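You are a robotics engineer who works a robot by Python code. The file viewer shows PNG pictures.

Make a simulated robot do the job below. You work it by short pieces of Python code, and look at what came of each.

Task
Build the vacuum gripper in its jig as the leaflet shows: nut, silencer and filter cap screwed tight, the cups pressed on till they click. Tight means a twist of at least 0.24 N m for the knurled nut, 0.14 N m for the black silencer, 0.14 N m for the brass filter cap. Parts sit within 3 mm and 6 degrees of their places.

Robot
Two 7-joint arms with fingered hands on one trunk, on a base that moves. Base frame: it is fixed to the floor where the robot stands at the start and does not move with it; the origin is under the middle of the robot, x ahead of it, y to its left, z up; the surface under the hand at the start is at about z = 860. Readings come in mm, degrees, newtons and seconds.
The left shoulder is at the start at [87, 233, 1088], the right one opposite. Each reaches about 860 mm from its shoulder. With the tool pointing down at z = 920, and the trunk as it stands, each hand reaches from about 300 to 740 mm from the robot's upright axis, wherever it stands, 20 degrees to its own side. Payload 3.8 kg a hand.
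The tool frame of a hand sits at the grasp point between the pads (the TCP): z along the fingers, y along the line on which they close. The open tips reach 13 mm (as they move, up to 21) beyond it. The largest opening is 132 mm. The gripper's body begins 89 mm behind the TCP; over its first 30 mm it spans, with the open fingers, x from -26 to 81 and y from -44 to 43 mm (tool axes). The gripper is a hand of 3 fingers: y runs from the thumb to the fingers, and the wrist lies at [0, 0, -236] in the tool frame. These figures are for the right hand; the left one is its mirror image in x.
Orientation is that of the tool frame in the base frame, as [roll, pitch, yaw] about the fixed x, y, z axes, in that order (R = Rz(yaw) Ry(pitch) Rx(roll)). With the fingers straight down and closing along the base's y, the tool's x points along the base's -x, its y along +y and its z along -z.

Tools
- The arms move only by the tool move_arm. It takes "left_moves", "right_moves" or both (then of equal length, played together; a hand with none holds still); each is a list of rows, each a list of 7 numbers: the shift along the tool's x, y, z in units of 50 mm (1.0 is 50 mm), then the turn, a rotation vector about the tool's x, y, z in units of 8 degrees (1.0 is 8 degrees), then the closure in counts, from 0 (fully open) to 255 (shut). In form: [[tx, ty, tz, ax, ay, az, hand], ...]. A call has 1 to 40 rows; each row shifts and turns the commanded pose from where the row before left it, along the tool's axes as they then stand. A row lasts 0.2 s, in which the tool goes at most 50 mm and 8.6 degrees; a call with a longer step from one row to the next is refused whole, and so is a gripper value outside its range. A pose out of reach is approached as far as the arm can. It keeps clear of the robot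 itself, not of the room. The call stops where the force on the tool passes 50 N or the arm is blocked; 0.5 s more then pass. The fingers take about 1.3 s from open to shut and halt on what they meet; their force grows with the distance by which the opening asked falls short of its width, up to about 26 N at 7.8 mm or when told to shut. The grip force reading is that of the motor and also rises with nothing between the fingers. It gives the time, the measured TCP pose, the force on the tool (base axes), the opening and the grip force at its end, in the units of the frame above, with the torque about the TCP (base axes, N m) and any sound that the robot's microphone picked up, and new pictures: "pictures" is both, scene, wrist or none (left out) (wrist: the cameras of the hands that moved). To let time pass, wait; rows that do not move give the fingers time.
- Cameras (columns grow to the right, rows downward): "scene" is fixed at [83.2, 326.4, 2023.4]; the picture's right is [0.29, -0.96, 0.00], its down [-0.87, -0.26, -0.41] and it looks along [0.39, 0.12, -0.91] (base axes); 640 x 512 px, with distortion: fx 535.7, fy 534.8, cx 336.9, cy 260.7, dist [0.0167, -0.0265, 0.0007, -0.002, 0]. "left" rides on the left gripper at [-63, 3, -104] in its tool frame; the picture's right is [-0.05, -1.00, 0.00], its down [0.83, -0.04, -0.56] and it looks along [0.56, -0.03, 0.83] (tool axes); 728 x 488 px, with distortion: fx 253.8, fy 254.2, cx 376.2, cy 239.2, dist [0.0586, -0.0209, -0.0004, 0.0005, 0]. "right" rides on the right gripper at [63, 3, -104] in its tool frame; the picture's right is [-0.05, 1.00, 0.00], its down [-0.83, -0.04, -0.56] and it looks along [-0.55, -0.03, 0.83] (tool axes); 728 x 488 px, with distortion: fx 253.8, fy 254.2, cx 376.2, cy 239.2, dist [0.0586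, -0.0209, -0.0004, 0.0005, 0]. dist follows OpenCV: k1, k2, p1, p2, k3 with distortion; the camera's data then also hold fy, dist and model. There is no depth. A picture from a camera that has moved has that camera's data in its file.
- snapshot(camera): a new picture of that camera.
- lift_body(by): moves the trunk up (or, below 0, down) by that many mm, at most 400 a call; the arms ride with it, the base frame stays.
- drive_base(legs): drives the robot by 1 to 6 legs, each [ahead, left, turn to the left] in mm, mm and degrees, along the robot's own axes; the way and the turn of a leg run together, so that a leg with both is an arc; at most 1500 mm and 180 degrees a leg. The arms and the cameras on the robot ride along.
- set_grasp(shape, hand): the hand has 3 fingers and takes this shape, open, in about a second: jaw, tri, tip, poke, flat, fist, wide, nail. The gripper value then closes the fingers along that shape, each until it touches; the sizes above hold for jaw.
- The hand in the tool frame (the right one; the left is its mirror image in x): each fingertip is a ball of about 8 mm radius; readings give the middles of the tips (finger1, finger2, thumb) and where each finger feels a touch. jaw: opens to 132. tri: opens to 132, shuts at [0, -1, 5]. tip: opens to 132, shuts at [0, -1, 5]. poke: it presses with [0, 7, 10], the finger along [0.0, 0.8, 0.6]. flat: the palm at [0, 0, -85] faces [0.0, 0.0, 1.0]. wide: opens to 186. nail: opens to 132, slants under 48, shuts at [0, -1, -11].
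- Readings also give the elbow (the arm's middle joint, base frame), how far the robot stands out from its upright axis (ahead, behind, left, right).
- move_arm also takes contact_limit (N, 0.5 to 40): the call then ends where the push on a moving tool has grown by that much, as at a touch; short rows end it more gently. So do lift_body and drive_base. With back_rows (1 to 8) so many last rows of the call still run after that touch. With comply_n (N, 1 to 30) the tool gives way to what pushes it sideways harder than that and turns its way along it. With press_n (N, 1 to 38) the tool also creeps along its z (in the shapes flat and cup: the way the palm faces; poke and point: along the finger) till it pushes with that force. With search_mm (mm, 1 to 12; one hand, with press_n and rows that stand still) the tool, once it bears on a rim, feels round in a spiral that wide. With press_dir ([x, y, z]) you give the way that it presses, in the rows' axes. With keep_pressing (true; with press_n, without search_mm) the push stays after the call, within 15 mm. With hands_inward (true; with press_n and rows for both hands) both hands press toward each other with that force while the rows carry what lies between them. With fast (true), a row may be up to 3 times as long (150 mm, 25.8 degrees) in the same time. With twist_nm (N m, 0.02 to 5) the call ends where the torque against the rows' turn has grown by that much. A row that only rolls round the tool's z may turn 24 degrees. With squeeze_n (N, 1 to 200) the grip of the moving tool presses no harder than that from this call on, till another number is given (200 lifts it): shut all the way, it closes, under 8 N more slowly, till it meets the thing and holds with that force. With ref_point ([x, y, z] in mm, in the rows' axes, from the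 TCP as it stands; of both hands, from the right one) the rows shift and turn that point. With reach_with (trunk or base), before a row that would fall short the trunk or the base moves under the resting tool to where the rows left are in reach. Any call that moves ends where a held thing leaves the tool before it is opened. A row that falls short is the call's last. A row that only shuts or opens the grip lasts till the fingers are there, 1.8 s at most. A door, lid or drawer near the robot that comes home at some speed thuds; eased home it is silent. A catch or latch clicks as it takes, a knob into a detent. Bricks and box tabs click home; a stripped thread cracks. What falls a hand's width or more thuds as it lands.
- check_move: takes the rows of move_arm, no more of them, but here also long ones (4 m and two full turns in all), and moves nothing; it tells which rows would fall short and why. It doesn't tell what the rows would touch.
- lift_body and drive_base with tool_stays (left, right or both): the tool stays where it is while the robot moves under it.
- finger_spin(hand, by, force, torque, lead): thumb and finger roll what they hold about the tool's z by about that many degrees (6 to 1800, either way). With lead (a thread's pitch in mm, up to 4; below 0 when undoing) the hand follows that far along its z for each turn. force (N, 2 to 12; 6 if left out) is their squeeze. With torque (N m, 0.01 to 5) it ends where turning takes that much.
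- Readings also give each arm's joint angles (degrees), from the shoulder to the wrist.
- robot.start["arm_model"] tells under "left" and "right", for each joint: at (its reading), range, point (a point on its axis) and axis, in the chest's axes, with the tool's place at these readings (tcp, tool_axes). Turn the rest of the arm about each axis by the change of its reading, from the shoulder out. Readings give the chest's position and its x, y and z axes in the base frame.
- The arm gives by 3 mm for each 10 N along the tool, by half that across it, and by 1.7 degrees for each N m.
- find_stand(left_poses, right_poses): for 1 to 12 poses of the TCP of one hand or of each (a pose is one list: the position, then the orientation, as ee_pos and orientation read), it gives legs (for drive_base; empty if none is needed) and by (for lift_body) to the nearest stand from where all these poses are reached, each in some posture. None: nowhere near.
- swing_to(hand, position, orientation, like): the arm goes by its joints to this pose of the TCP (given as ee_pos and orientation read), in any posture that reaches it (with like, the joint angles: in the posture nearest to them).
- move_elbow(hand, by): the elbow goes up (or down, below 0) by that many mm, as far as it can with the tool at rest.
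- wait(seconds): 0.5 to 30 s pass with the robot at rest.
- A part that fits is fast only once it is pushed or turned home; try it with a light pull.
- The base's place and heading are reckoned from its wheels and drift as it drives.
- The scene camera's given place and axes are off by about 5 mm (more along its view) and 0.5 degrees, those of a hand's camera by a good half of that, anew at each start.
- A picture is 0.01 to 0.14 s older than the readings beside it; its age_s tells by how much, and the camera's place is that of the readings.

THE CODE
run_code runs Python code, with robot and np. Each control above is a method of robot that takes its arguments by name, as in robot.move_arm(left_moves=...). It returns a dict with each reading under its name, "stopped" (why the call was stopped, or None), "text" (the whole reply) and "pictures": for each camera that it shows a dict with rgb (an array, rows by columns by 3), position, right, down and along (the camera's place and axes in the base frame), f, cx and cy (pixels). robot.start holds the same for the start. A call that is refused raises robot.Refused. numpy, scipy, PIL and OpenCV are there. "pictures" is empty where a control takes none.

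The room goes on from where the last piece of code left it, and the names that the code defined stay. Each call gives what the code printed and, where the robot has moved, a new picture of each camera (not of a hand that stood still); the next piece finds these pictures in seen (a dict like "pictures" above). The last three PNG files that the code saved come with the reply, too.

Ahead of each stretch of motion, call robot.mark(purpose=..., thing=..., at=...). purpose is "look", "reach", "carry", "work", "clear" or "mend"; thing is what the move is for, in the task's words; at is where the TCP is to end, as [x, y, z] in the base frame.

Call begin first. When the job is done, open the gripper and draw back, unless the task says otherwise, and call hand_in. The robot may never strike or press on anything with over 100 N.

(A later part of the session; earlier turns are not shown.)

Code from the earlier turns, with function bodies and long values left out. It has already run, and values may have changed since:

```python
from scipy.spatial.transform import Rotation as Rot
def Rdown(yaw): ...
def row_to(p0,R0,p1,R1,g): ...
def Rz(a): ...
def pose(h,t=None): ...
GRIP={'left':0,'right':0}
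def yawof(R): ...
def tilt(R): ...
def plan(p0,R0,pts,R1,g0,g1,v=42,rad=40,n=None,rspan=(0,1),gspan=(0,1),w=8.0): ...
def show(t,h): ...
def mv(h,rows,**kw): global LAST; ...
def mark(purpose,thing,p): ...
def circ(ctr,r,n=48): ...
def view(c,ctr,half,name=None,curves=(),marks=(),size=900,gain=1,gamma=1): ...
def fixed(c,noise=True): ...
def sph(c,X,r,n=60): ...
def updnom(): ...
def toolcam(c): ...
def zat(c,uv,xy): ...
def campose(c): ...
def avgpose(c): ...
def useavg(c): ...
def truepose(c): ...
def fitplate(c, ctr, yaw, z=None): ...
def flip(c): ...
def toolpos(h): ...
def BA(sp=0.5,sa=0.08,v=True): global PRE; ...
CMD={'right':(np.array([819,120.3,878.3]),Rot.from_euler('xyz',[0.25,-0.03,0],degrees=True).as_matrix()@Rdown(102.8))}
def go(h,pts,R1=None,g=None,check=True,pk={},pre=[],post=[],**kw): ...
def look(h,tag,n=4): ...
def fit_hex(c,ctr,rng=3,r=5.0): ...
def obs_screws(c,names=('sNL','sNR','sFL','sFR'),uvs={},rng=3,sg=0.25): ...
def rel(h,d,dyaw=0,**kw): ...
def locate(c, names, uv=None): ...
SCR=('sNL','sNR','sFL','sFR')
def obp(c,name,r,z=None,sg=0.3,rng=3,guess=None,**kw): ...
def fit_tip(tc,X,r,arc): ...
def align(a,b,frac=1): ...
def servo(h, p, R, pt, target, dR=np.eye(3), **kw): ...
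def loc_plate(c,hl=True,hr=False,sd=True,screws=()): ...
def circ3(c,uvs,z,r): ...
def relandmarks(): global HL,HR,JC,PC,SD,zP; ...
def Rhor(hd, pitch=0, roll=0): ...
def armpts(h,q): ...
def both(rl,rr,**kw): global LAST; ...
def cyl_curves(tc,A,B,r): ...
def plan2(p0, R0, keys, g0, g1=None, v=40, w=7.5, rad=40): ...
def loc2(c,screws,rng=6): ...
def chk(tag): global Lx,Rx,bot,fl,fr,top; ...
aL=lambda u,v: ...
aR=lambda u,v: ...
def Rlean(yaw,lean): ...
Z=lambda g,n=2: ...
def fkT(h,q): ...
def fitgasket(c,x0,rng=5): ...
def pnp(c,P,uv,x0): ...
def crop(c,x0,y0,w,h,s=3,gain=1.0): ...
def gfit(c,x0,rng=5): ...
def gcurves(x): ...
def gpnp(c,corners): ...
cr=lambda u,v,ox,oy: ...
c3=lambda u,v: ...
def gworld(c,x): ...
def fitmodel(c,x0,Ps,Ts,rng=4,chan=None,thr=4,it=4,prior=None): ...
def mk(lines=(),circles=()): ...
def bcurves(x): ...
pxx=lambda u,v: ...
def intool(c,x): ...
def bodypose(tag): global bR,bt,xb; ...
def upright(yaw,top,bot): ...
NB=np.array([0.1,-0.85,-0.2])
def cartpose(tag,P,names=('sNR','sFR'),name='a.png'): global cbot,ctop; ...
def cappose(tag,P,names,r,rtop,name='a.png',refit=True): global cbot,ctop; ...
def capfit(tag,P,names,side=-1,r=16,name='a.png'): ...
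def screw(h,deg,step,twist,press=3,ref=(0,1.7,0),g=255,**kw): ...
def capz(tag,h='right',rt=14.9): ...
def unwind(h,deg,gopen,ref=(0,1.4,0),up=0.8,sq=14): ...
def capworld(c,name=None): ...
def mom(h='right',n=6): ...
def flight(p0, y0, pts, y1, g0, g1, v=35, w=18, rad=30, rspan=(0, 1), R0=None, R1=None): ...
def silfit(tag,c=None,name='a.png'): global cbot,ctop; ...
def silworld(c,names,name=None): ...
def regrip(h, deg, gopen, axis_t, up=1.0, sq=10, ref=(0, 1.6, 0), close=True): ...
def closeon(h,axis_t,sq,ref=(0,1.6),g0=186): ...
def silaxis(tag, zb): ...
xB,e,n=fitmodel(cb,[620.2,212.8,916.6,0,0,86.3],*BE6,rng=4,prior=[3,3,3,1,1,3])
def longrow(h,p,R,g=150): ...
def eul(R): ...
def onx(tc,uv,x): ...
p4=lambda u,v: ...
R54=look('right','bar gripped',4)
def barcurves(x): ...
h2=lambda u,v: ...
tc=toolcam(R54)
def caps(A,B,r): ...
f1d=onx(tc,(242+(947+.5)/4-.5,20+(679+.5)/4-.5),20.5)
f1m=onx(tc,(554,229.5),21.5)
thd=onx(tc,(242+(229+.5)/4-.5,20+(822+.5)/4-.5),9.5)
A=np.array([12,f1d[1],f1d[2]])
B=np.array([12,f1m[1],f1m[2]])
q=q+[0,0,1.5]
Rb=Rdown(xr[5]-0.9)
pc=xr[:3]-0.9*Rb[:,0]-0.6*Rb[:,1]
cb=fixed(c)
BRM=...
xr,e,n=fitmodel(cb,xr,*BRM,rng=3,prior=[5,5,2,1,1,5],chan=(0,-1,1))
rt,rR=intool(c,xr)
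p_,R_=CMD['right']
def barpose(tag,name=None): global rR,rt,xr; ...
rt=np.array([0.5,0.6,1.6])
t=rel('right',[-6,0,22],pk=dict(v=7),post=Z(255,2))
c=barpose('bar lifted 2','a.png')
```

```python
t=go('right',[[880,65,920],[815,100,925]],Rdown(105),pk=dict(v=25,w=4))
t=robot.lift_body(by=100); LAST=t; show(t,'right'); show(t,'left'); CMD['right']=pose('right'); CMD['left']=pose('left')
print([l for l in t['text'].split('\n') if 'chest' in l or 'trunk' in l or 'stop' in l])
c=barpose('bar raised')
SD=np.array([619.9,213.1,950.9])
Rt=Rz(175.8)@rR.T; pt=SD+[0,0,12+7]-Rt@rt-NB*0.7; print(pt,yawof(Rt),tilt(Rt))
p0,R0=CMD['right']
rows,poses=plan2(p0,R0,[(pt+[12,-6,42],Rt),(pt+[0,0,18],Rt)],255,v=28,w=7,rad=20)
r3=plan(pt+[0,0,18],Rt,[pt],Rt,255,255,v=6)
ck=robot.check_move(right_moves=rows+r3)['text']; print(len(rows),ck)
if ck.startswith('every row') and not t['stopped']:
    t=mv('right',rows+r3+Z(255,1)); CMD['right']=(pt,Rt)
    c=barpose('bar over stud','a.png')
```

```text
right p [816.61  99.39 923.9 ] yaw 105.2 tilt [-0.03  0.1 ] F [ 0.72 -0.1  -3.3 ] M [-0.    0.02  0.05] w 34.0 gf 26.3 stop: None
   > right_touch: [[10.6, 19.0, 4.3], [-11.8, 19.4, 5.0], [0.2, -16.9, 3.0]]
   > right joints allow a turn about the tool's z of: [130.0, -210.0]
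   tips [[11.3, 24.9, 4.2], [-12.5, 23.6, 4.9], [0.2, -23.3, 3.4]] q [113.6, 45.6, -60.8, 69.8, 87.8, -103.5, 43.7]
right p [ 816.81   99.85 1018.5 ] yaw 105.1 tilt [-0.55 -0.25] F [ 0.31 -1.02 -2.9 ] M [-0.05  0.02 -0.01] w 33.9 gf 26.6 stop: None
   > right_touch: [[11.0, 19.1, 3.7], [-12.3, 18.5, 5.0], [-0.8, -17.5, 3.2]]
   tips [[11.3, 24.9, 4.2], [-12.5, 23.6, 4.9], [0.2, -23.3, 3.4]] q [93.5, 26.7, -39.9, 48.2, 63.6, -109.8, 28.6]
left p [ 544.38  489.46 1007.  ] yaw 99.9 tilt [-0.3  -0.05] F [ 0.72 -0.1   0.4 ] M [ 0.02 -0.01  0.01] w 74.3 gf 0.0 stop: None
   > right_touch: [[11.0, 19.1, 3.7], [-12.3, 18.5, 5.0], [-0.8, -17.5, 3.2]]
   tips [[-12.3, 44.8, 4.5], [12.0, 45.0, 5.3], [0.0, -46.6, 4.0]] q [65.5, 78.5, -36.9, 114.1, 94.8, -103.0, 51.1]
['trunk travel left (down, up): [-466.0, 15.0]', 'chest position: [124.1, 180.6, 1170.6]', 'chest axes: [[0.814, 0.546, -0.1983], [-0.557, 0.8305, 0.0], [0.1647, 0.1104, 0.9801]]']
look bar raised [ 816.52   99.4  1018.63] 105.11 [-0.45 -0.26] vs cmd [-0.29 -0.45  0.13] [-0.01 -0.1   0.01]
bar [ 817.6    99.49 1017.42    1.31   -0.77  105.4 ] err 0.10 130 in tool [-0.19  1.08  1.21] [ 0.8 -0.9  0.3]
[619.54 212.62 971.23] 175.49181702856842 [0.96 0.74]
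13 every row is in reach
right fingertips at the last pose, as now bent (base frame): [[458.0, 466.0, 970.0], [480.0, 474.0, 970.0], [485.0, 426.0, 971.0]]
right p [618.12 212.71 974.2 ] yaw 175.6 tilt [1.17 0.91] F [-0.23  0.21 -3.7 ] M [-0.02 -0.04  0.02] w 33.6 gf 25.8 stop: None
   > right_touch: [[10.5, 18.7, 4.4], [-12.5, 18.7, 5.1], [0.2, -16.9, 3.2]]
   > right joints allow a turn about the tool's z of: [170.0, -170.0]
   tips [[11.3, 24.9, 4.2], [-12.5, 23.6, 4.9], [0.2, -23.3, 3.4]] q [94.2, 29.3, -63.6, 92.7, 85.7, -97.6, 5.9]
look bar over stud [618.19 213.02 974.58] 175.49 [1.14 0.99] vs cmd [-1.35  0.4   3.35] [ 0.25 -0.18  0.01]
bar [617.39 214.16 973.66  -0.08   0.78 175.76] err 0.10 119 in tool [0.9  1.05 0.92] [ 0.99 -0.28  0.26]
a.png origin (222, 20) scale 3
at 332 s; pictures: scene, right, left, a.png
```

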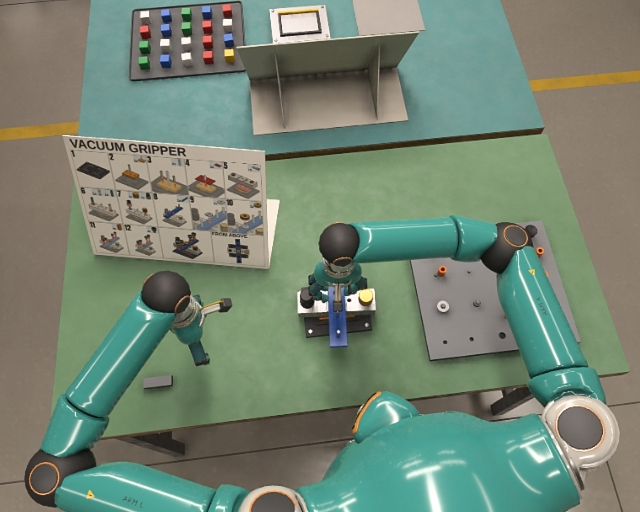

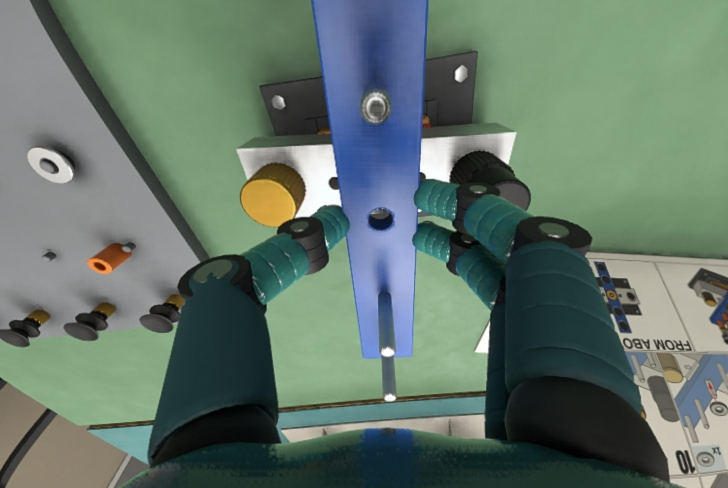

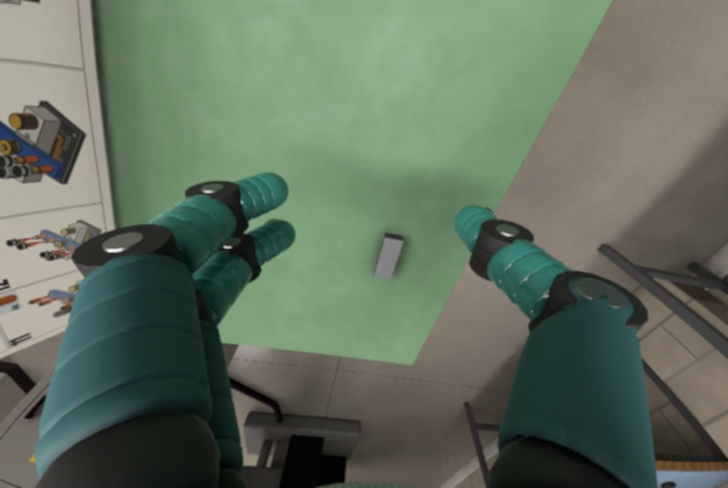

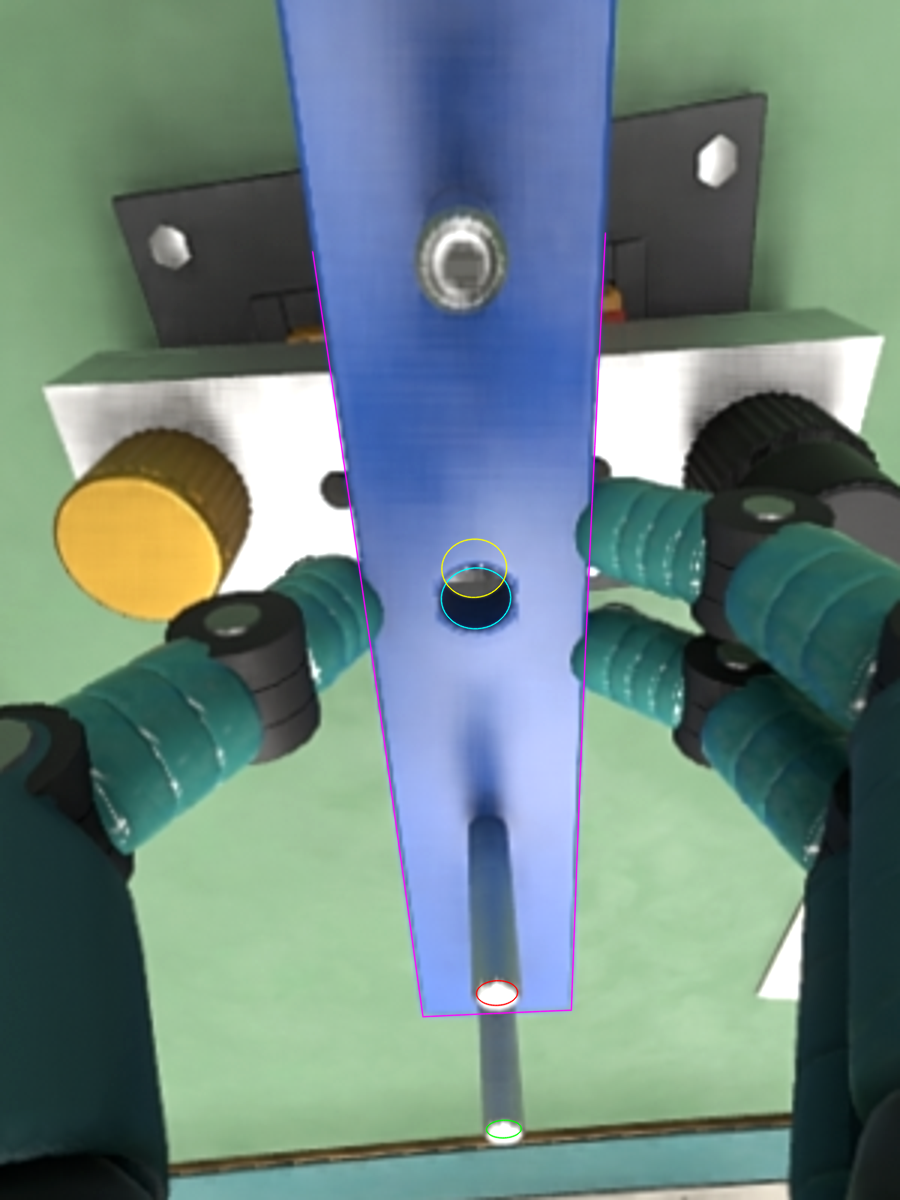

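```python
BE7=mk([((-83,25,0),(-32,25,0),20),((32,25,0),(83,25,0),20),((85,23,0),(85,5,0),8),((-85,23,0),(-85,3,0),8)])
def barvsbody(c):
    global xB
    obs_screws(c,names=('sNL','sNR'),rng=4); locate(c,SCR); cb=fixed(c); p,R=truepose(c)
    xB,e,n=fitmodel(cb,[620,213.2,916.8,0,0,xB[5]],*BE7,rng=4,prior=[3,3,1,.01,.3,3]); hb=p+R@(rt+rR@[0,0,-12]); Rw=R@rR
    print('body',xB,'%.2f'%e,n,'hole bottom',hb,'off',hb-xB[:3],'bar yaw',np.degrees(np.arctan2(Rw[1,0],Rw[0,0]))%360-90-xB[5],'normal',Rw[:,2]); return p,R,hb
p,R,hb=barvsbody(c)
dR=align((R@rR)[:,2],np.array([0,0,1.]))
tgt=np.array([xB[0],xB[1],954.0]); d=tgt-hb
t=servo('right',p,R,rt+rR@[0,0,-12],hb+d*[0.7,0.7,0]+[0,0,d[2]+2.5],dR,pk=dict(n=4),post=Z(255,1))
c=barpose('bar at stud','a.png'); p,R,hb=barvsbody(c)
```

```text
bar over stud sNL [ 0.24 -0.24  0.  ] r 4.78 rms 0.12
bar over stud sNR [0.13 0.17 0.  ] r 4.77 rms 0.11
n [-0.19  0.05  0.47  0.    0.01  0.02] res [ 0.33 -0.24 -0.34  0.31]
body [619.9  213.27 916.9    0.     0.03  85.78] 0.10 56 hole bottom [617.34 214.23 962.12] off [-2.56  0.96 45.23] bar yaw 0.002361159899720633 normal [-0.01 -0.    1.  ]
right p [621.29 211.73 968.9 ] yaw 175.5 tilt [0.58 1.06] F [ 0.35  1.27 -2.8 ] M [-0.02  0.01  0.  ] w 33.6 gf 25.9 stop: None
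   > right_touch: [[11.1, 19.2, 4.7], [-11.6, 18.8, 4.5], [-0.3, -17.3, 2.9]]
   > right joints allow a turn about the tool's z of: [170.0, -170.0]
   tips [[11.3, 24.9, 4.2], [-12.5, 23.6, 4.9], [0.2, -23.3, 3.4]] q [93.5, 29.4, -63.8, 92.0, 85.5, -97.1, 4.9]
look bar at stud [621.48 213.22 969.38] 175.50 [0.58 1.1 ] vs cmd [-0.03  1.26  3.78] [ 0.38 -0.4   0.01]
bar [620.7  214.38 968.46   0.11   0.29 175.76] err 0.11 120 in tool [0.87 1.08 0.93] [ 1.24 -0.2   0.26]
a.png origin (222, 20) scale 3
bar at stud sNL [0.84 1.47 0.  ] r 4.81 rms 0.13
bar at stud sNR [0.68 1.02 0.  ] r 4.86 rms 0.07
n [-0.57 -0.96 -0.5  -0.07  0.04  0.03] res [-0.62 -0.42  0.16  0.14]
body [619.96 213.36 917.08   0.    -0.02  85.79] 0.10 55 hole bottom [620.11 213.28 955.93] off [ 0.15 -0.08 38.85] bar yaw 0.0011711625099337653 normal [-0.  0.  1.]
at 334 s; pictures: scene, right, a.png
```

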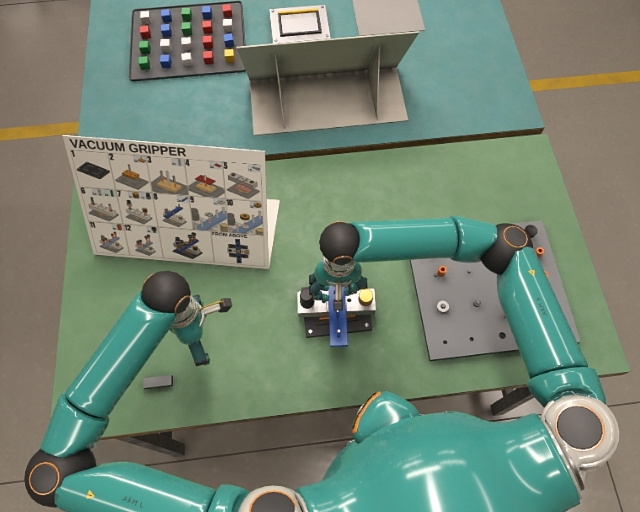

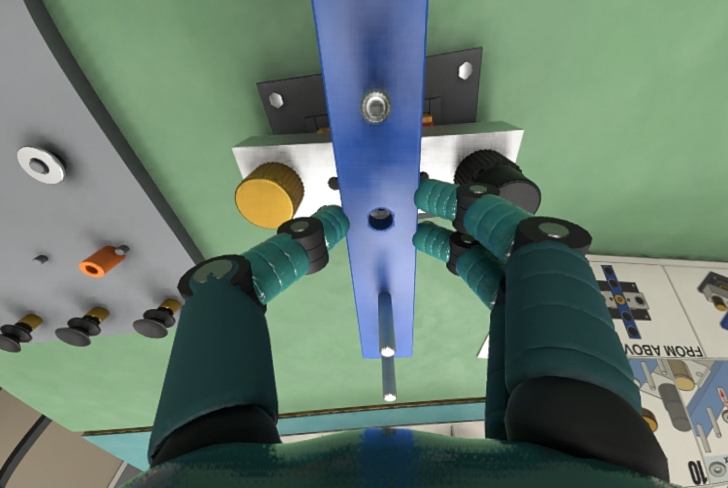

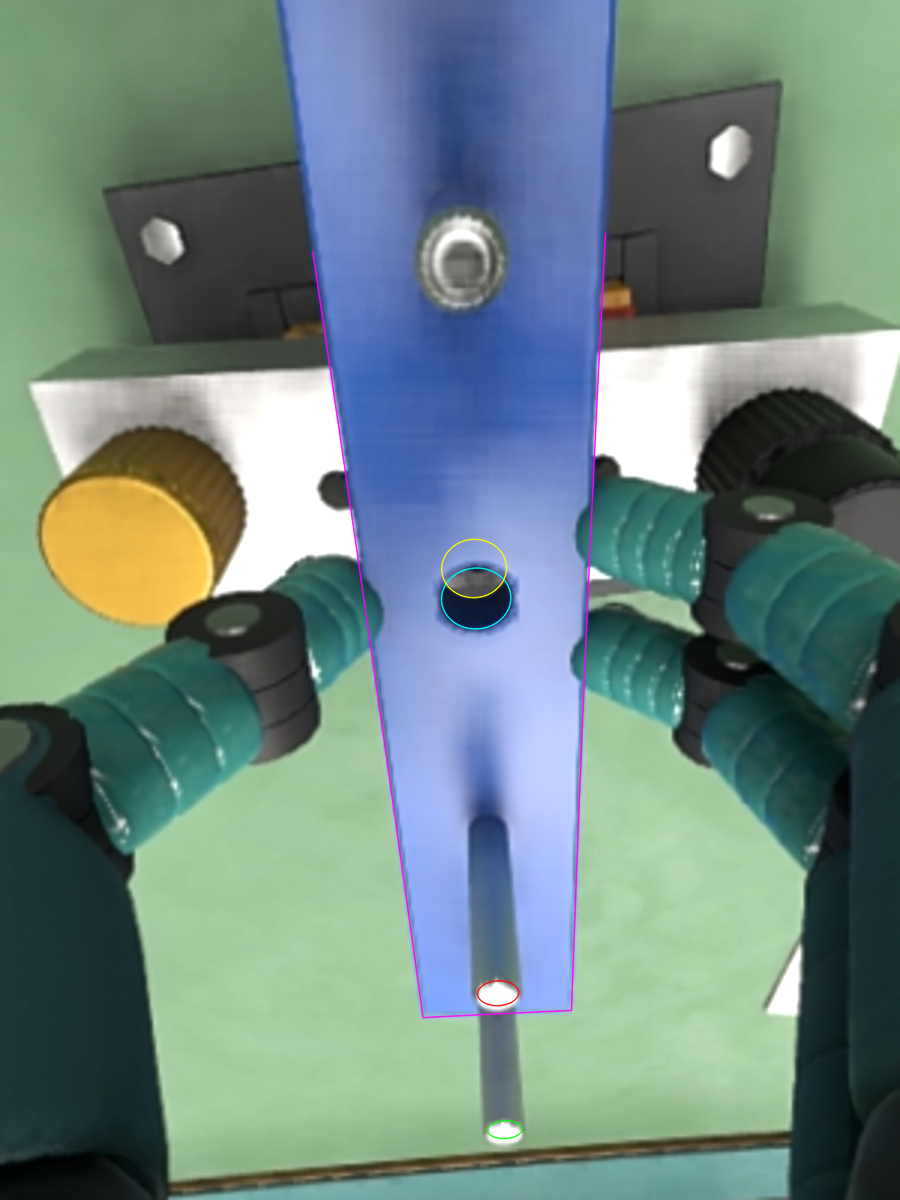

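```python
t=rel('right',[0,0,-11],pk=dict(v=2.2),contact_limit=3.0)
if not t['stopped']:
    t=rel('right',[0,0,-31],pk=dict(v=3),contact_limit=4.0)
c=barpose('bar down','a.png'); p,R,hb=barvsbody(c)
```

```text
right p [621.31 211.28 956.2 ] yaw 175.4 tilt [0.69 1.05] F [ 1.5  -0.56 -4.2 ] M [-0.   -0.01  0.  ] w 33.6 gf 25.9 stop: None
   > right_touch: [[10.9, 19.0, 4.0], [-11.1, 18.9, 4.6], [-0.3, -16.9, 3.0]]
   > right joints allow a turn about the tool's z of: [170.0, -170.0]
   tips [[11.3, 24.9, 4.2], [-12.5, 23.6, 4.9], [0.2, -23.3, 3.4]] q [92.4, 29.1, -64.4, 92.5, 84.4, -96.3, 5.2]
right p [620.5  213.39 933.8 ] yaw 175.5 tilt [0.69 1.15] F [ 0.01 -0.22 -1.5 ] M [0.07 0.   0.  ] w 33.6 gf 26.4 stop: stopped in row 10 (right hand): the force on the tool changed by as much as was asked; the commanded pose now lies on the row's line, as far along as the tool got
   > right_touch: [[10.9, 18.8, 4.2], [-12.1, 19.2, 3.5], [-0.7, -16.5, 2.9]]
   > right joints allow a turn about the tool's z of: [170.0, -170.0]
   > stopped in row 10 (right hand): the force on the tool changed by as much as was asked; the commanded pose now lies on the row's line, as far along as the tool got
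   tips [[11.3, 24.9, 4.2], [-12.5, 23.6, 4.9], [0.2, -23.3, 3.4]] q [90.4, 28.5, -65.7, 92.0, 82.3, -94.5, 4.6]
   CMD reset
look bar down [620.51 213.64 933.86] 175.54 [0.66 1.13] vs cmd [0.   0.24 0.06] [-0.02  0.03  0.04]
bar [619.51 214.63 933.11  -0.51   0.01 175.8 ] err 0.11 112 in tool [1.08 0.9  0.76] [ 0.66 -0.56  0.25]
a.png origin (222, 20) scale 3
bar down sNL [0.29 0.59 0.  ] r 4.76 rms 0.09
bar down sNR [0.13 0.74 0.  ] r 4.84 rms 0.06
n [-0.2  -0.53  0.16 -0.03  0.01  0.03] res [-0.08 -0.33 -0.14  0.35]
body [619.91 213.38 917.02  -0.    -0.03  86.67] 0.10 54 hole bottom [619.31 214.18 921.26] off [-0.6   0.8   4.23] bar yaw -0.8317827273203449 normal [-0.   -0.01  1.  ]
at 338 s; pictures: scene, right, a.png
```

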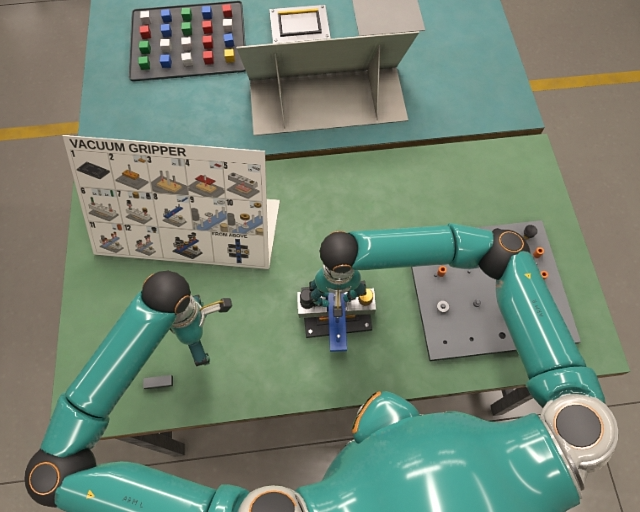

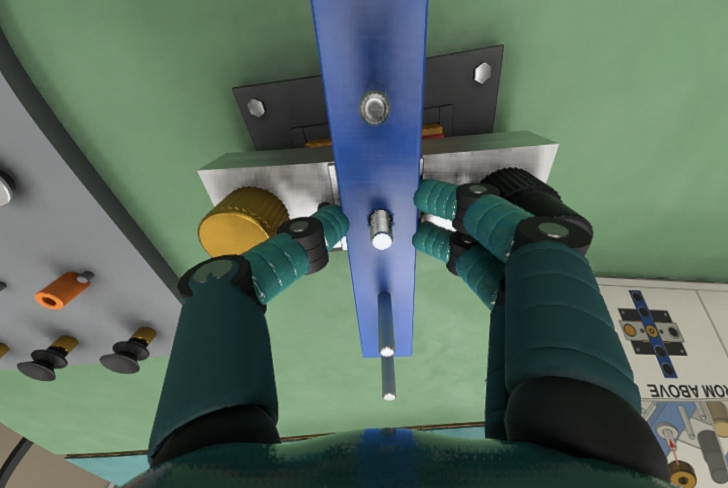

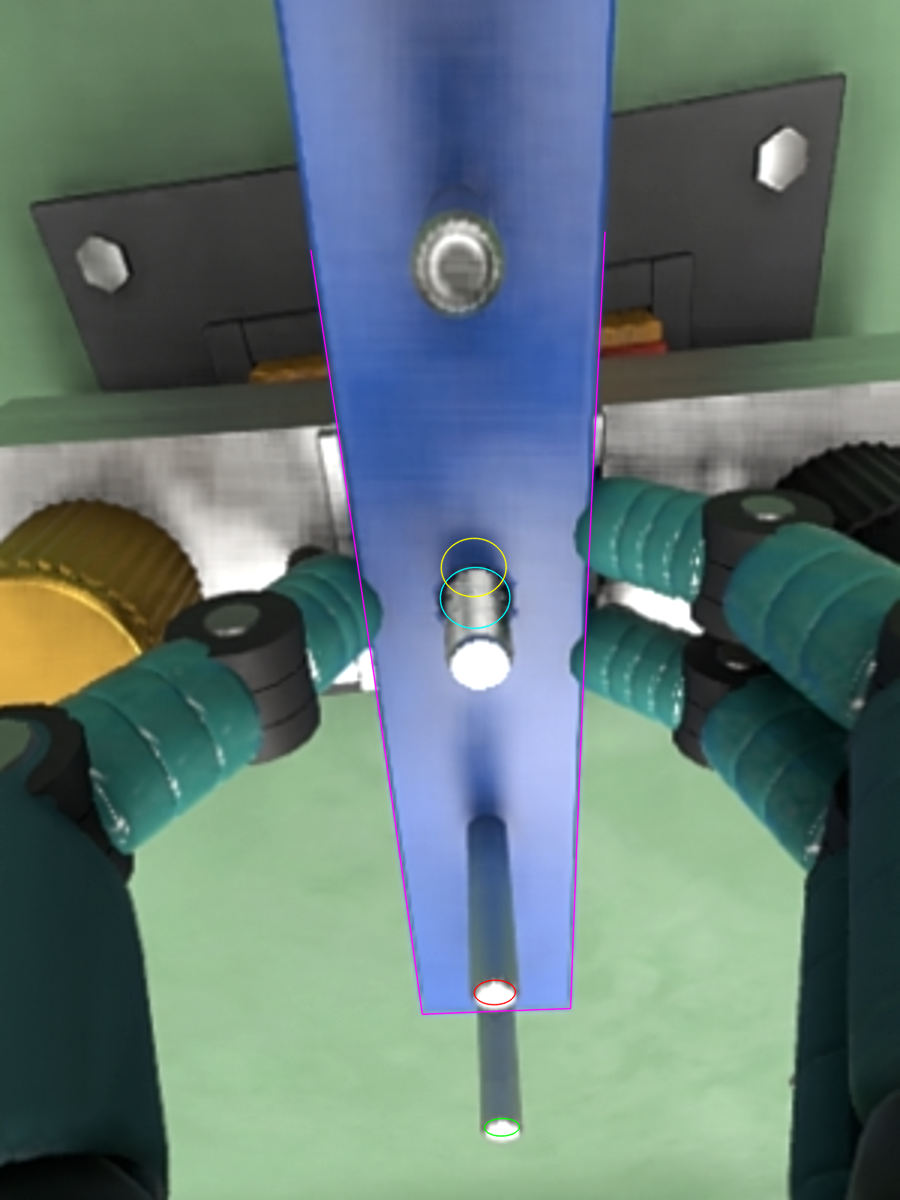

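```python
p_,R_=CMD['right']; q=p_+[0.3,-1.1,0]
t=go('right',[q+[0,0,-0.3],q+[0,0,-5.5]],Rz(0.8)@R_,pk=dict(v=1.1,rad=0.2,rspan=(0,0.35)),contact_limit=4.0)
c=barpose('bar down 2','a.png'); p,R,hb=barvsbody(c)
```

```text
right p [621.24 211.86 933.4 ] yaw 176.1 tilt [0.58 1.16] F [-0.12  1.92 -1.7 ] M [ 0.03  0.03 -0.01] w 33.6 gf 26.3 stop: stopped in row 5 (right hand): the force on the tool changed by as much as was asked; the commanded pose now lies on the row's line, as far along as the tool got
   > right_touch: [[11.9, 18.9, 5.5], [-12.0, 19.4, 3.3], [0.3, -17.1, 3.5]]
   > right joints allow a turn about the tool's z of: [170.0, -170.0]
   > stopped in row 5 (right hand): the force on the tool changed by as much as was asked; the commanded pose now lies on the row's line, as far along as the tool got
   tips [[11.3, 24.9, 4.2], [-12.5, 23.6, 4.9], [0.2, -23.3, 3.4]] q [90.3, 28.7, -65.7, 92.0, 82.3, -94.5, 4.0]
   CMD reset
look bar down 2 [621.56 212.55 934.25] 176.05 [0.51 1.16] vs cmd [0.32 0.7  0.85] [-0.01  0.07 -0.05]
bar [621.68 213.57 933.32  -0.28   0.29 176.21] err 0.11 126 in tool [-0.04  1.01  0.95] [ 0.9  -0.13  0.15]
a.png origin (222, 20) scale 3
bar down 2 sNL [0.67 0.74 0.  ] r 4.80 rms 0.08
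bar down 2 sNR [0.48 0.55 0.  ] r 4.82 rms 0.05
n [-0.48 -0.52 -0.21 -0.03  0.03  0.04] res [-0.26 -0.45  0.03  0.3 ]
body [619.99 213.4  917.09   0.    -0.04  86.67] 0.10 54 hole bottom [621.21 213.08 921.09] off [ 1.22 -0.31  4.  ] bar yaw -0.41665164721963777 normal [-0.01 -0.    1.  ]
at 340 s; pictures: scene, a.png
```

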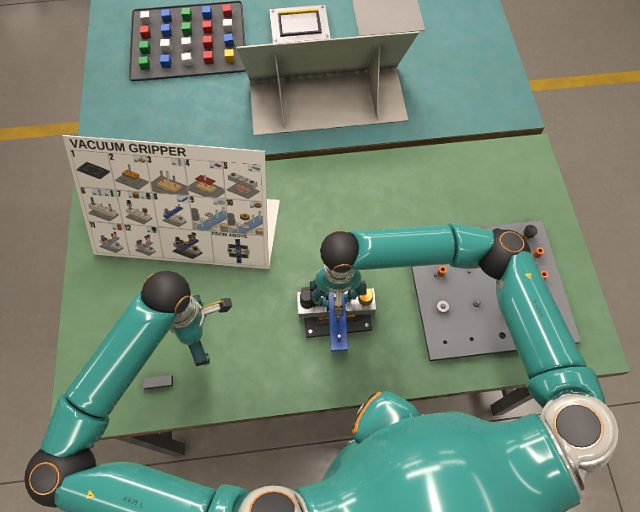

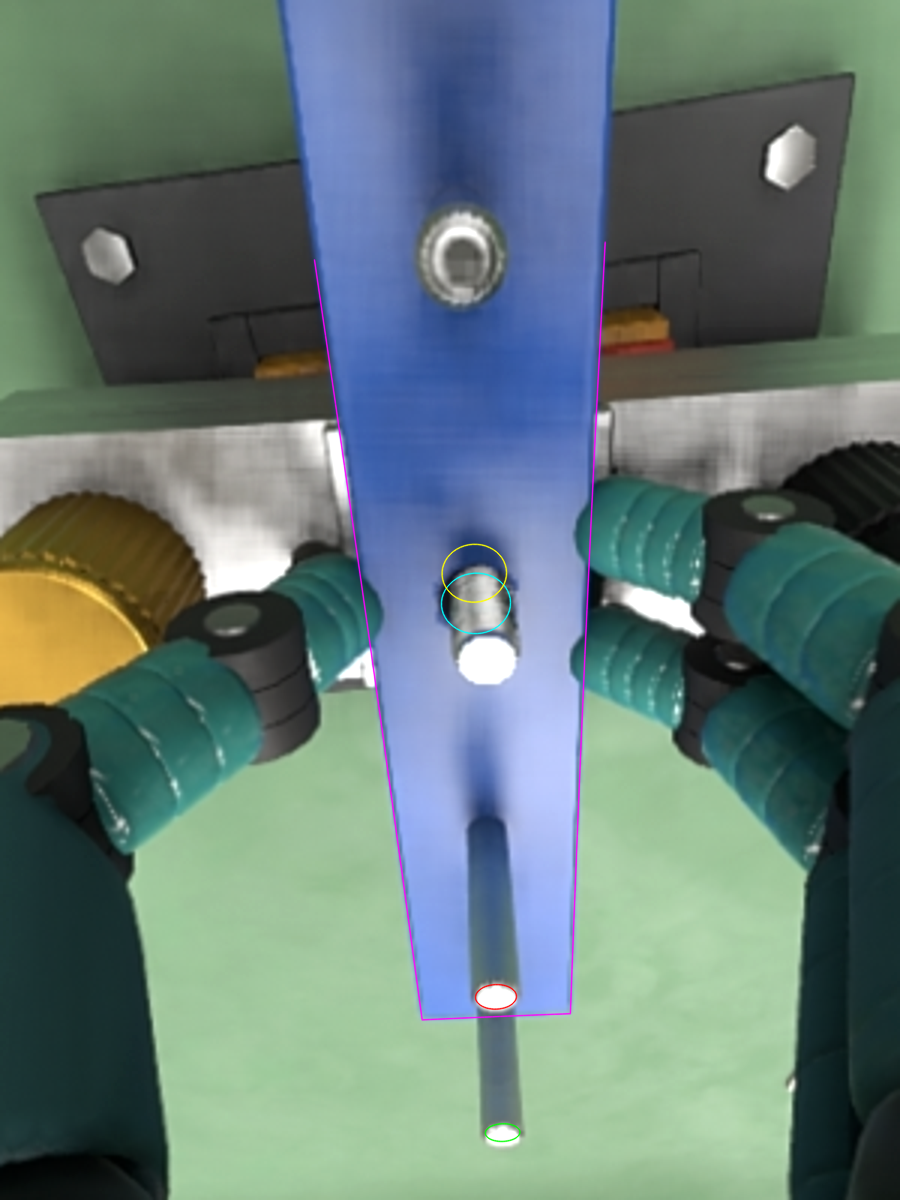

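```python
mark('work','white body',CMD['right'][0])
def turnabout(h,A,deg,dz=0,n=4,**kw):
    p0,R0=CMD[h]; rows=[]; p,R=p0,R0
    for i in range(n):
        Rr=Rz(deg*(i+1)/n); pn=A+Rr@(p0-A)+[0,0,dz*(i+1)/n]; Rn=Rr@R0
        rows.append([float(v) for v in row_to(p,R,pn,Rn,GRIP[h])]); p,R=pn,Rn
    t=mv(h,rows+Z(GRIP[h],1),**kw); CMD[h]=pose(h) if t['stopped'] else (p,R); return t
p_,R_=CMD['right']; A=p_+R_@np.array([0.8,1.0,0])
t=turnabout('right',A,4.5,dz=0.3,n=5)
c=barpose('bar turned','a.png'); p,R,hb=barvsbody(c)
```

```text
right p [621.07 213.91 935.3 ] yaw 180.6 tilt [0.29 1.2 ] F [-0.3   0.79 -3.9 ] M [ 0.08  0.01 -0.11] w 32.5 gf 26.2 stop: None
   > right_touch: [[11.7, 18.1, 4.1], [-10.6, 18.5, 5.2], [-0.1, -17.3, 3.7]]
   > right joints allow a turn about the tool's z of: [180.0, -170.0]
   tips [[11.3, 24.9, 4.2], [-12.5, 23.6, 4.9], [0.2, -23.3, 3.4]] q [90.5, 28.6, -65.6, 91.8, 82.6, -94.4, -0.6]
look bar turned [621.76 214.2  935.61] 180.53 [0.32 1.23] vs cmd [0.44 2.28 1.91] [ 0.03  0.17 -0.07]
bar [ 621.81  215.2   934.25   -1.35    0.1  -179.82] err 0.10 122 in tool [-0.05  0.97  1.38] [-0.12 -0.22 -0.35]
a.png origin (222, 20) scale 3
bar turned sNL [0.44 1.79 0.  ] r 4.84 rms 0.08
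bar turned sNR [0.45 1.34 0.  ] r 4.85 rms 0.08
n [-0.34 -1.27 -0.5  -0.08  0.02 -0.01] res [-0.48 -0.1  -0.01 -0.1 ]
body [620.05 213.3  917.04   0.    -0.01  87.13] 0.10 55 hole bottom [621.45 214.05 921.74] off [1.4  0.74 4.7 ] bar yaw 3.042558625050887 normal [-0.   -0.02  1.  ]
at 341 s; pictures: scene, right, a.png
```

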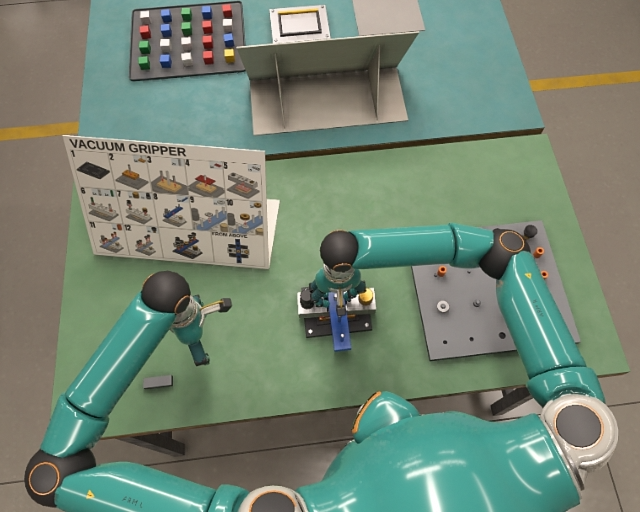

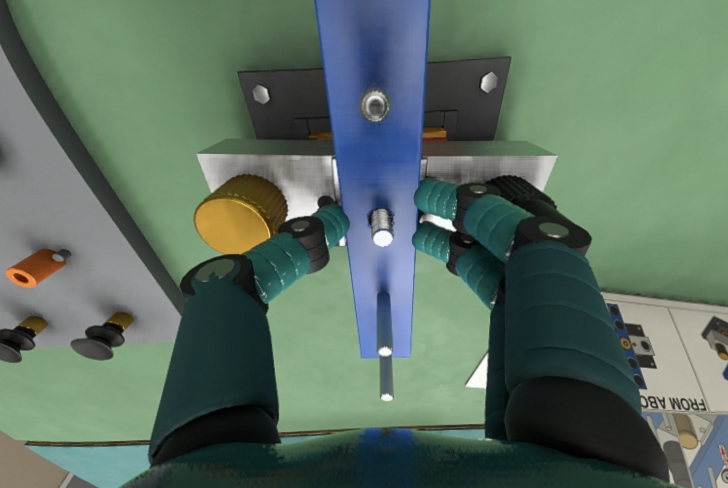

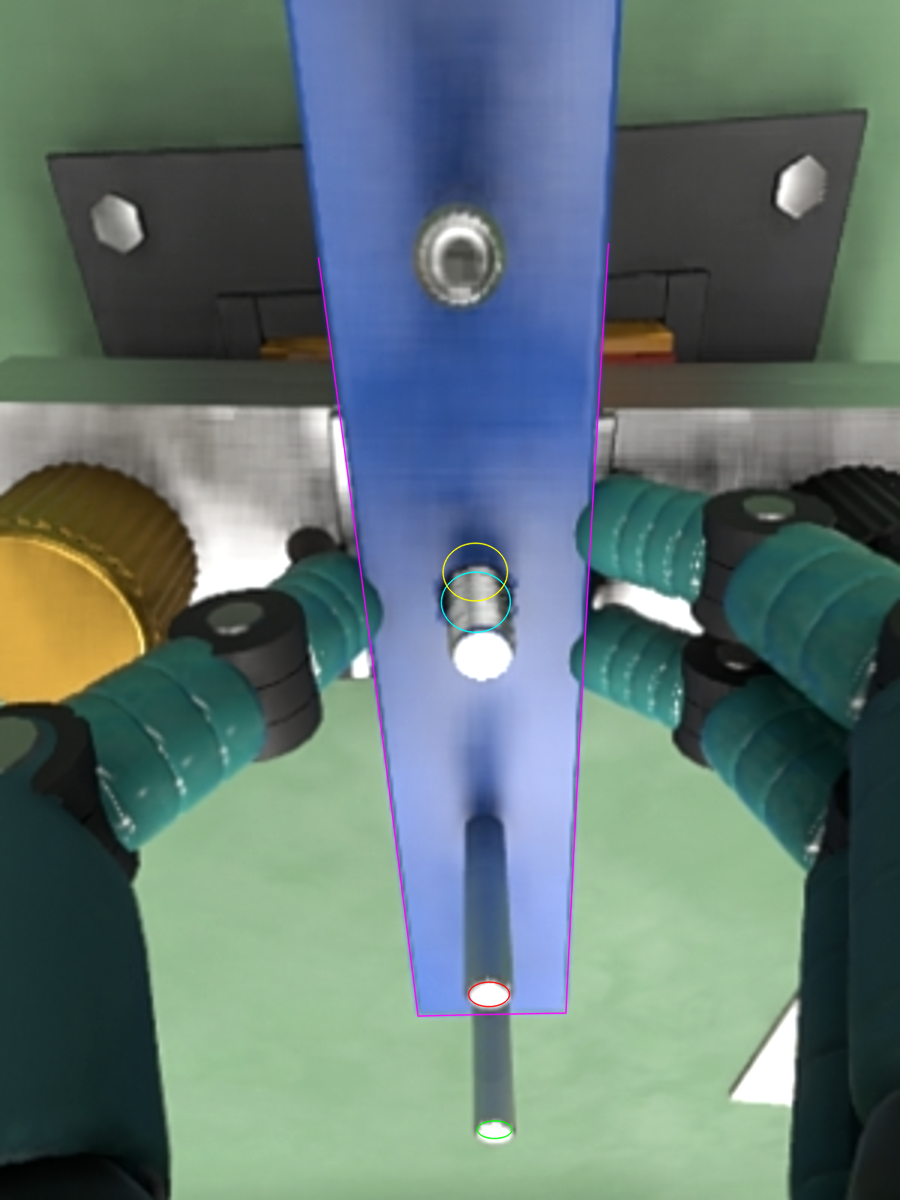

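```python
p_,R_=CMD['right']; A=p_+R_@np.array([0.8,1.0,0])
t=turnabout('right',A,3.2,n=5)
c=barpose('bar turned 2'); p,R,hb=barvsbody(c)
```

```text
right p [620.91 212.34 935.5 ] yaw 184.1 tilt [0.51 1.34] F [ 1.15  3.54 -2.  ] M [ 0.04  0.06 -0.13] w 32.4 gf 26.0 stop: None
   > right_touch: [[12.4, 20.0, 5.5], [-11.7, 19.1, 5.2], [-0.2, -16.7, 3.1]]
   > right joints allow a turn about the tool's z of: [180.0, -160.0]
   tips [[12.8, 24.3, 4.7], [-12.5, 23.6, 4.9], [0.2, -23.3, 3.4]] q [90.4, 28.9, -65.7, 92.2, 82.6, -94.2, -4.2]
look bar turned 2 [621.28 212.7  935.47] 184.09 [0.53 1.34] vs cmd [-0.09  0.73  1.77] [ 0.11 -0.12  0.29]
bar [ 621.26  213.89  934.13   -1.38    0.19 -176.6 ] err 0.13 128 in tool [-0.05  1.16  1.37] [-0.07 -0.42 -0.7 ]
bar turned 2 sNL [0.05 1.34 0.  ] r 4.87 rms 0.08
bar turned 2 sNR [0.21 0.59 0.  ] r 4.80 rms 0.08
n [-0.05 -0.76 -0.82 -0.05  0.01 -0.04] res [-0.55  0.19  0.26 -0.39]
body [620.9  212.29 917.11   0.    -0.02  88.96] 0.21 30 hole bottom [621.23 213.28 921.29] off [0.32 0.99 4.18] bar yaw 4.397663667410924 normal [-0.   -0.02  1.  ]
at 342 s; pictures: scene, right
```

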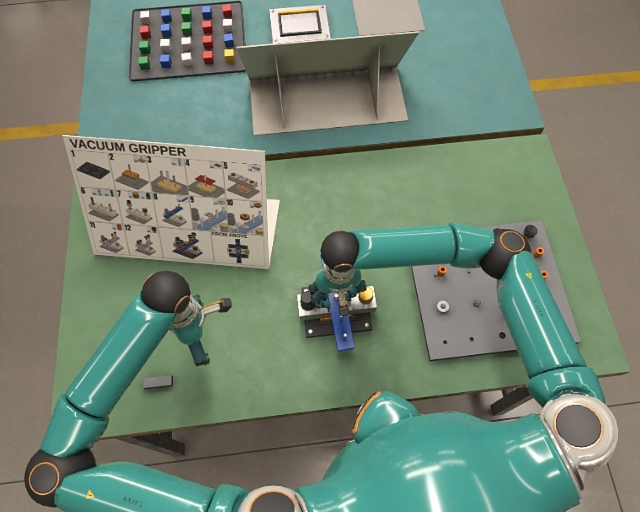

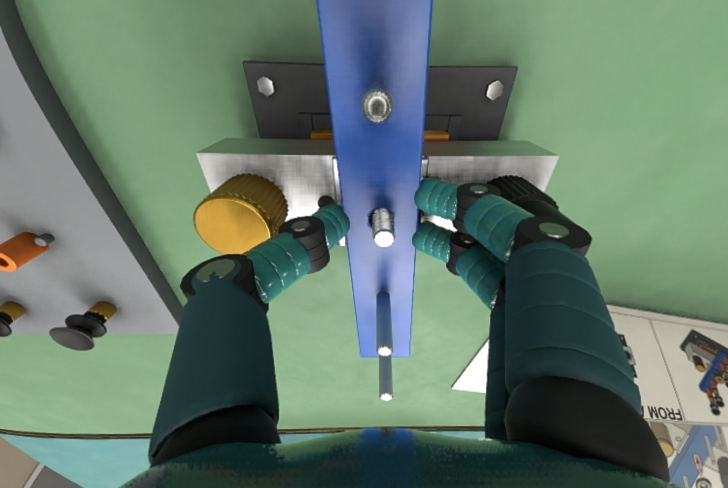

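```python
xB[5]=90.3; p,R,hb=barvsbody(c)
Rw=R@rR; dy=np.degrees(np.arctan2(Rw[1,0],Rw[0,0]))%360-90-xB[5]
p_,R_=CMD['right']; A=p_+R_@np.array([0.8,1.0,0])
t=turnabout('right',A,-(dy+0.7),dz=-0.4,n=4)
c=barpose('bar square','a.png'); p,R,hb=barvsbody(c)
```

```text
bar turned 2 sNL [-0.01  0.07  0.  ] r 4.84 rms 0.09
bar turned 2 sNR [ 0.05 -0.04  0.  ] r 4.79 rms 0.08
n [-0.05 -0.76 -0.81 -0.05  0.01 -0.04] res [-0.55  0.16  0.25 -0.36]
body [619.66 212.71 917.18  -0.     0.03  90.48] 0.10 54 hole bottom [621.22 213.28 921.3 ] off [1.56 0.57 4.13] bar yaw 2.8862948010101235 normal [-0.   -0.02  1.  ]
right p [621.06 211.94 935.5 ] yaw 180.9 tilt [0.48 1.11] F [-1.07  3.22 -3.1 ] M [-0.01  0.01  0.03] w 32.4 gf 26.0 stop: None
   > right_touch: [[11.7, 18.8, 5.4], [-12.2, 18.8, 5.3], [0.6, -17.0, 2.9]]
   > right joints allow a turn about the tool's z of: [180.0, -170.0]
   tips [[12.8, 24.3, 4.7], [-12.5, 23.6, 4.9], [0.2, -23.3, 3.4]] q [90.3, 28.8, -65.6, 92.0, 82.6, -94.5, -1.1]
look bar square [621.43 211.62 935.48] 180.85 [0.47 1.14] vs cmd [ 0.11 -0.3   2.18] [-0.07  0.01  0.64]
bar [ 621.4   212.87  934.15   -0.89    0.69 -179.2 ] err 0.11 123 in tool [0.02 1.22 1.35] [ 0.24  0.2  -0.05]
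a.png origin (222, 20) scale 3
bar square sNL [0.52 0.8  0.  ] r 4.84 rms 0.12
bar square sNR [-0.03  0.13  0.  ] r 4.82 rms 0.09
n [-0.14 -0.33 -0.73 -0.03  0.01  0.13] res [-0.49 -1.18  0.32  0.98]
body [619.58 212.62 917.21   0.     0.02  90.08] 0.09 53 hole bottom [621.37 212.8  921.41] off [1.79 0.19 4.2 ] bar yaw 0.8476849648151017 normal [-0.01 -0.02  1.  ]
at 343 s; pictures: scene, right, a.png
```

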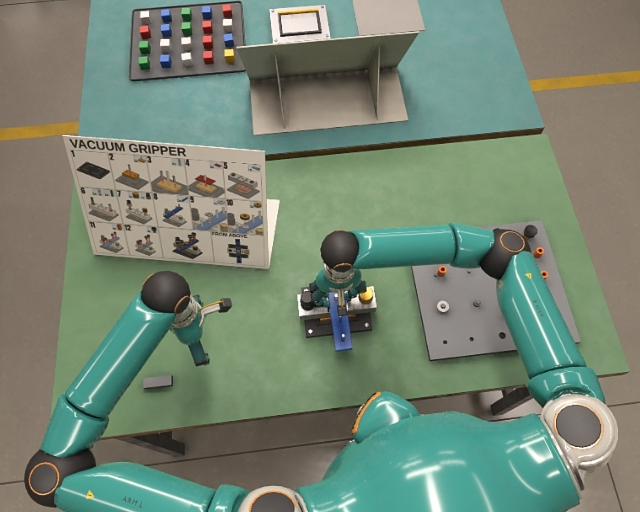

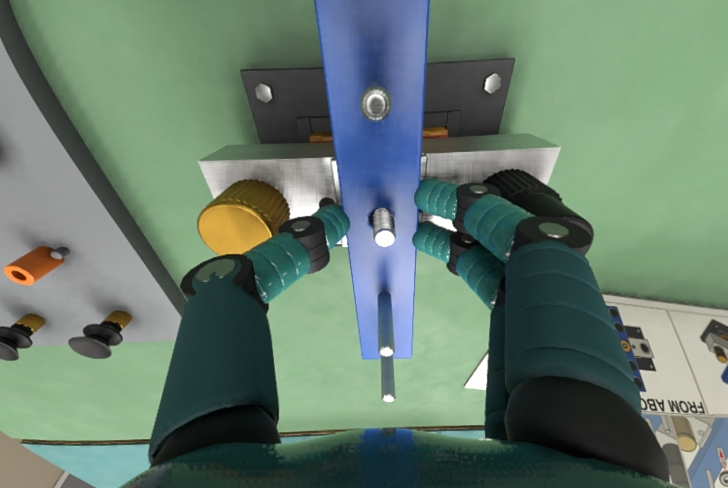

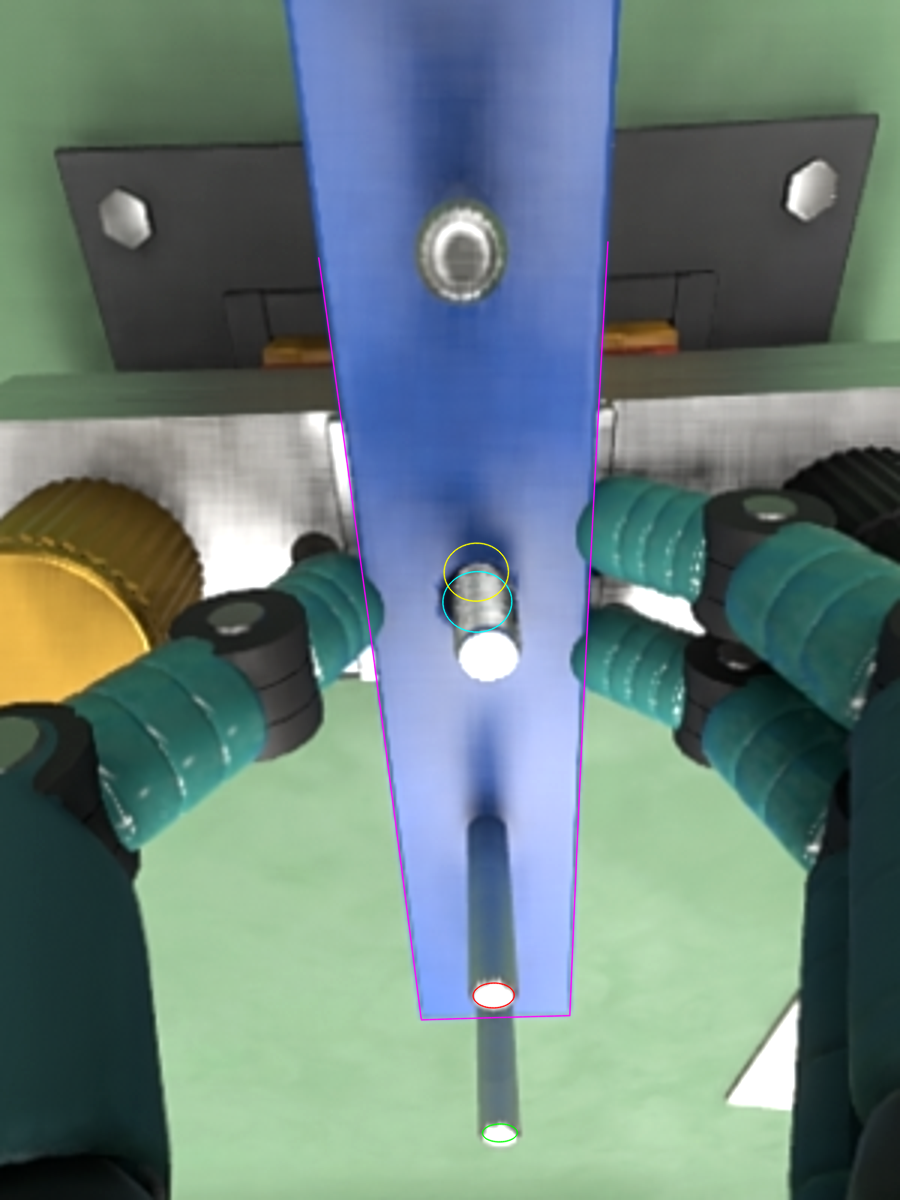

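```python
mark('clear','blue bar',CMD['right'][0]+[0,0,55])
p_,R_=CMD['right']
t=go('right',[p_+[0,0,8],p_+[0,0,52]],g=170,pre=[[0,0,0,0,0,0,182],[0,0,0,0,0,0,182]],pk=dict(v=10,gspan=(0.2,1)))
c=look('right','bar laid',5); R56=c
obs_screws(c,names=('sNL','sNR'),rng=4); locate(c,SCR); cb=fixed(c)
xB,e,n=fitmodel(cb,[619.7,212.8,916.8,0,0,90],*BE7,rng=4,prior=[3,3,1,.01,.3,3]); print('body',xB,e,n)
BRM2=mk([((-112,s*18,-0.6),(-25,s*18,-0.6),24) for s in(1,-1)]+[((25,s*18,-0.6),(112,s*18,-0.6),24) for s in(1,-1)]+[((s*115,-16,-.6),(s*115,-9,-.6),3) for s in (1,-1)]+[((s*115,9,-.6),(s*115,16,-.6),3) for s in (1,-1)],[((-53,0,34),3.5,12),((-96,0,34),3.5,10),((53,0,33.3),4.0,20),((96,0,33.3),4.0,20)])
xr,e,n=fitmodel(cb,[620.3,212.8,929,0,0,180.5],*BRM2,rng=5,prior=[5,5,5,2,3,5],chan=(0,-1,1)); print('bar',xr,e,n)
def barcurves2(x):
    R=Rot.from_euler('xyz',x[3:],degrees=True).as_matrix()
    P=np.array([[115,18,-.6],[-115,18,-.6],[-115,-18,-.6],[115,-18,-.6],[115,18,-.6]])
    dn=lambda P:np.vstack([P[i]+np.linspace(0,1,20)[:,None]*(P[i+1]-P[i]) for i in range(len(P)-1)])
    return [np.array(c_)@R.T+x[:3] for c_ in [dn(P),circ((0,0,-0.7),5.8)]+[circ((u,0,34),3.5) for u in (-96,-53,53,96)]]
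view(cb,(372,180),(170,180),'a.png',curves=barcurves2(xr),size=1400,gain=1.1);
```

```text
right p [621.01 209.88 986.8 ] yaw 180.4 tilt [0.39 1.1 ] F [0.31 0.19 0.2 ] M [0.01 0.01 0.02] w 43.1 gf 0.0 stop: None
   > right joints allow a turn about the tool's z of: [170.0, -170.0]
   tips [[12.4, 28.5, 4.8], [-11.9, 29.2, 5.3], [0.3, -30.9, 3.9]] q [94.5, 29.6, -62.0, 91.7, 86.8, -99.0, -0.2]
look bar laid [621.6  210.59 986.74] 180.38 [0.36 1.06] vs cmd [ 0.29 -1.32  1.44] [-0.14  0.14  0.16]
bar laid sNL [ 0.11 -0.26  0.  ] r 4.78 rms 0.13
bar laid sNR [-0.08 -0.32  0.  ] r 4.79 rms 0.10
n [-0.01  0.22 -0.06  0.01  0.    0.04] res [-0.02 -0.36  0.12  0.34]
body [619.62 212.65 916.89   0.     0.01  90.13] 0.09890198855305699 53
bar [621.18 212.73 929.38   0.07  -0.61 179.93] 0.1957488485426703 127
a.png origin (202, 0) scale 4
at 346 s; pictures: scene, right, a.png
```

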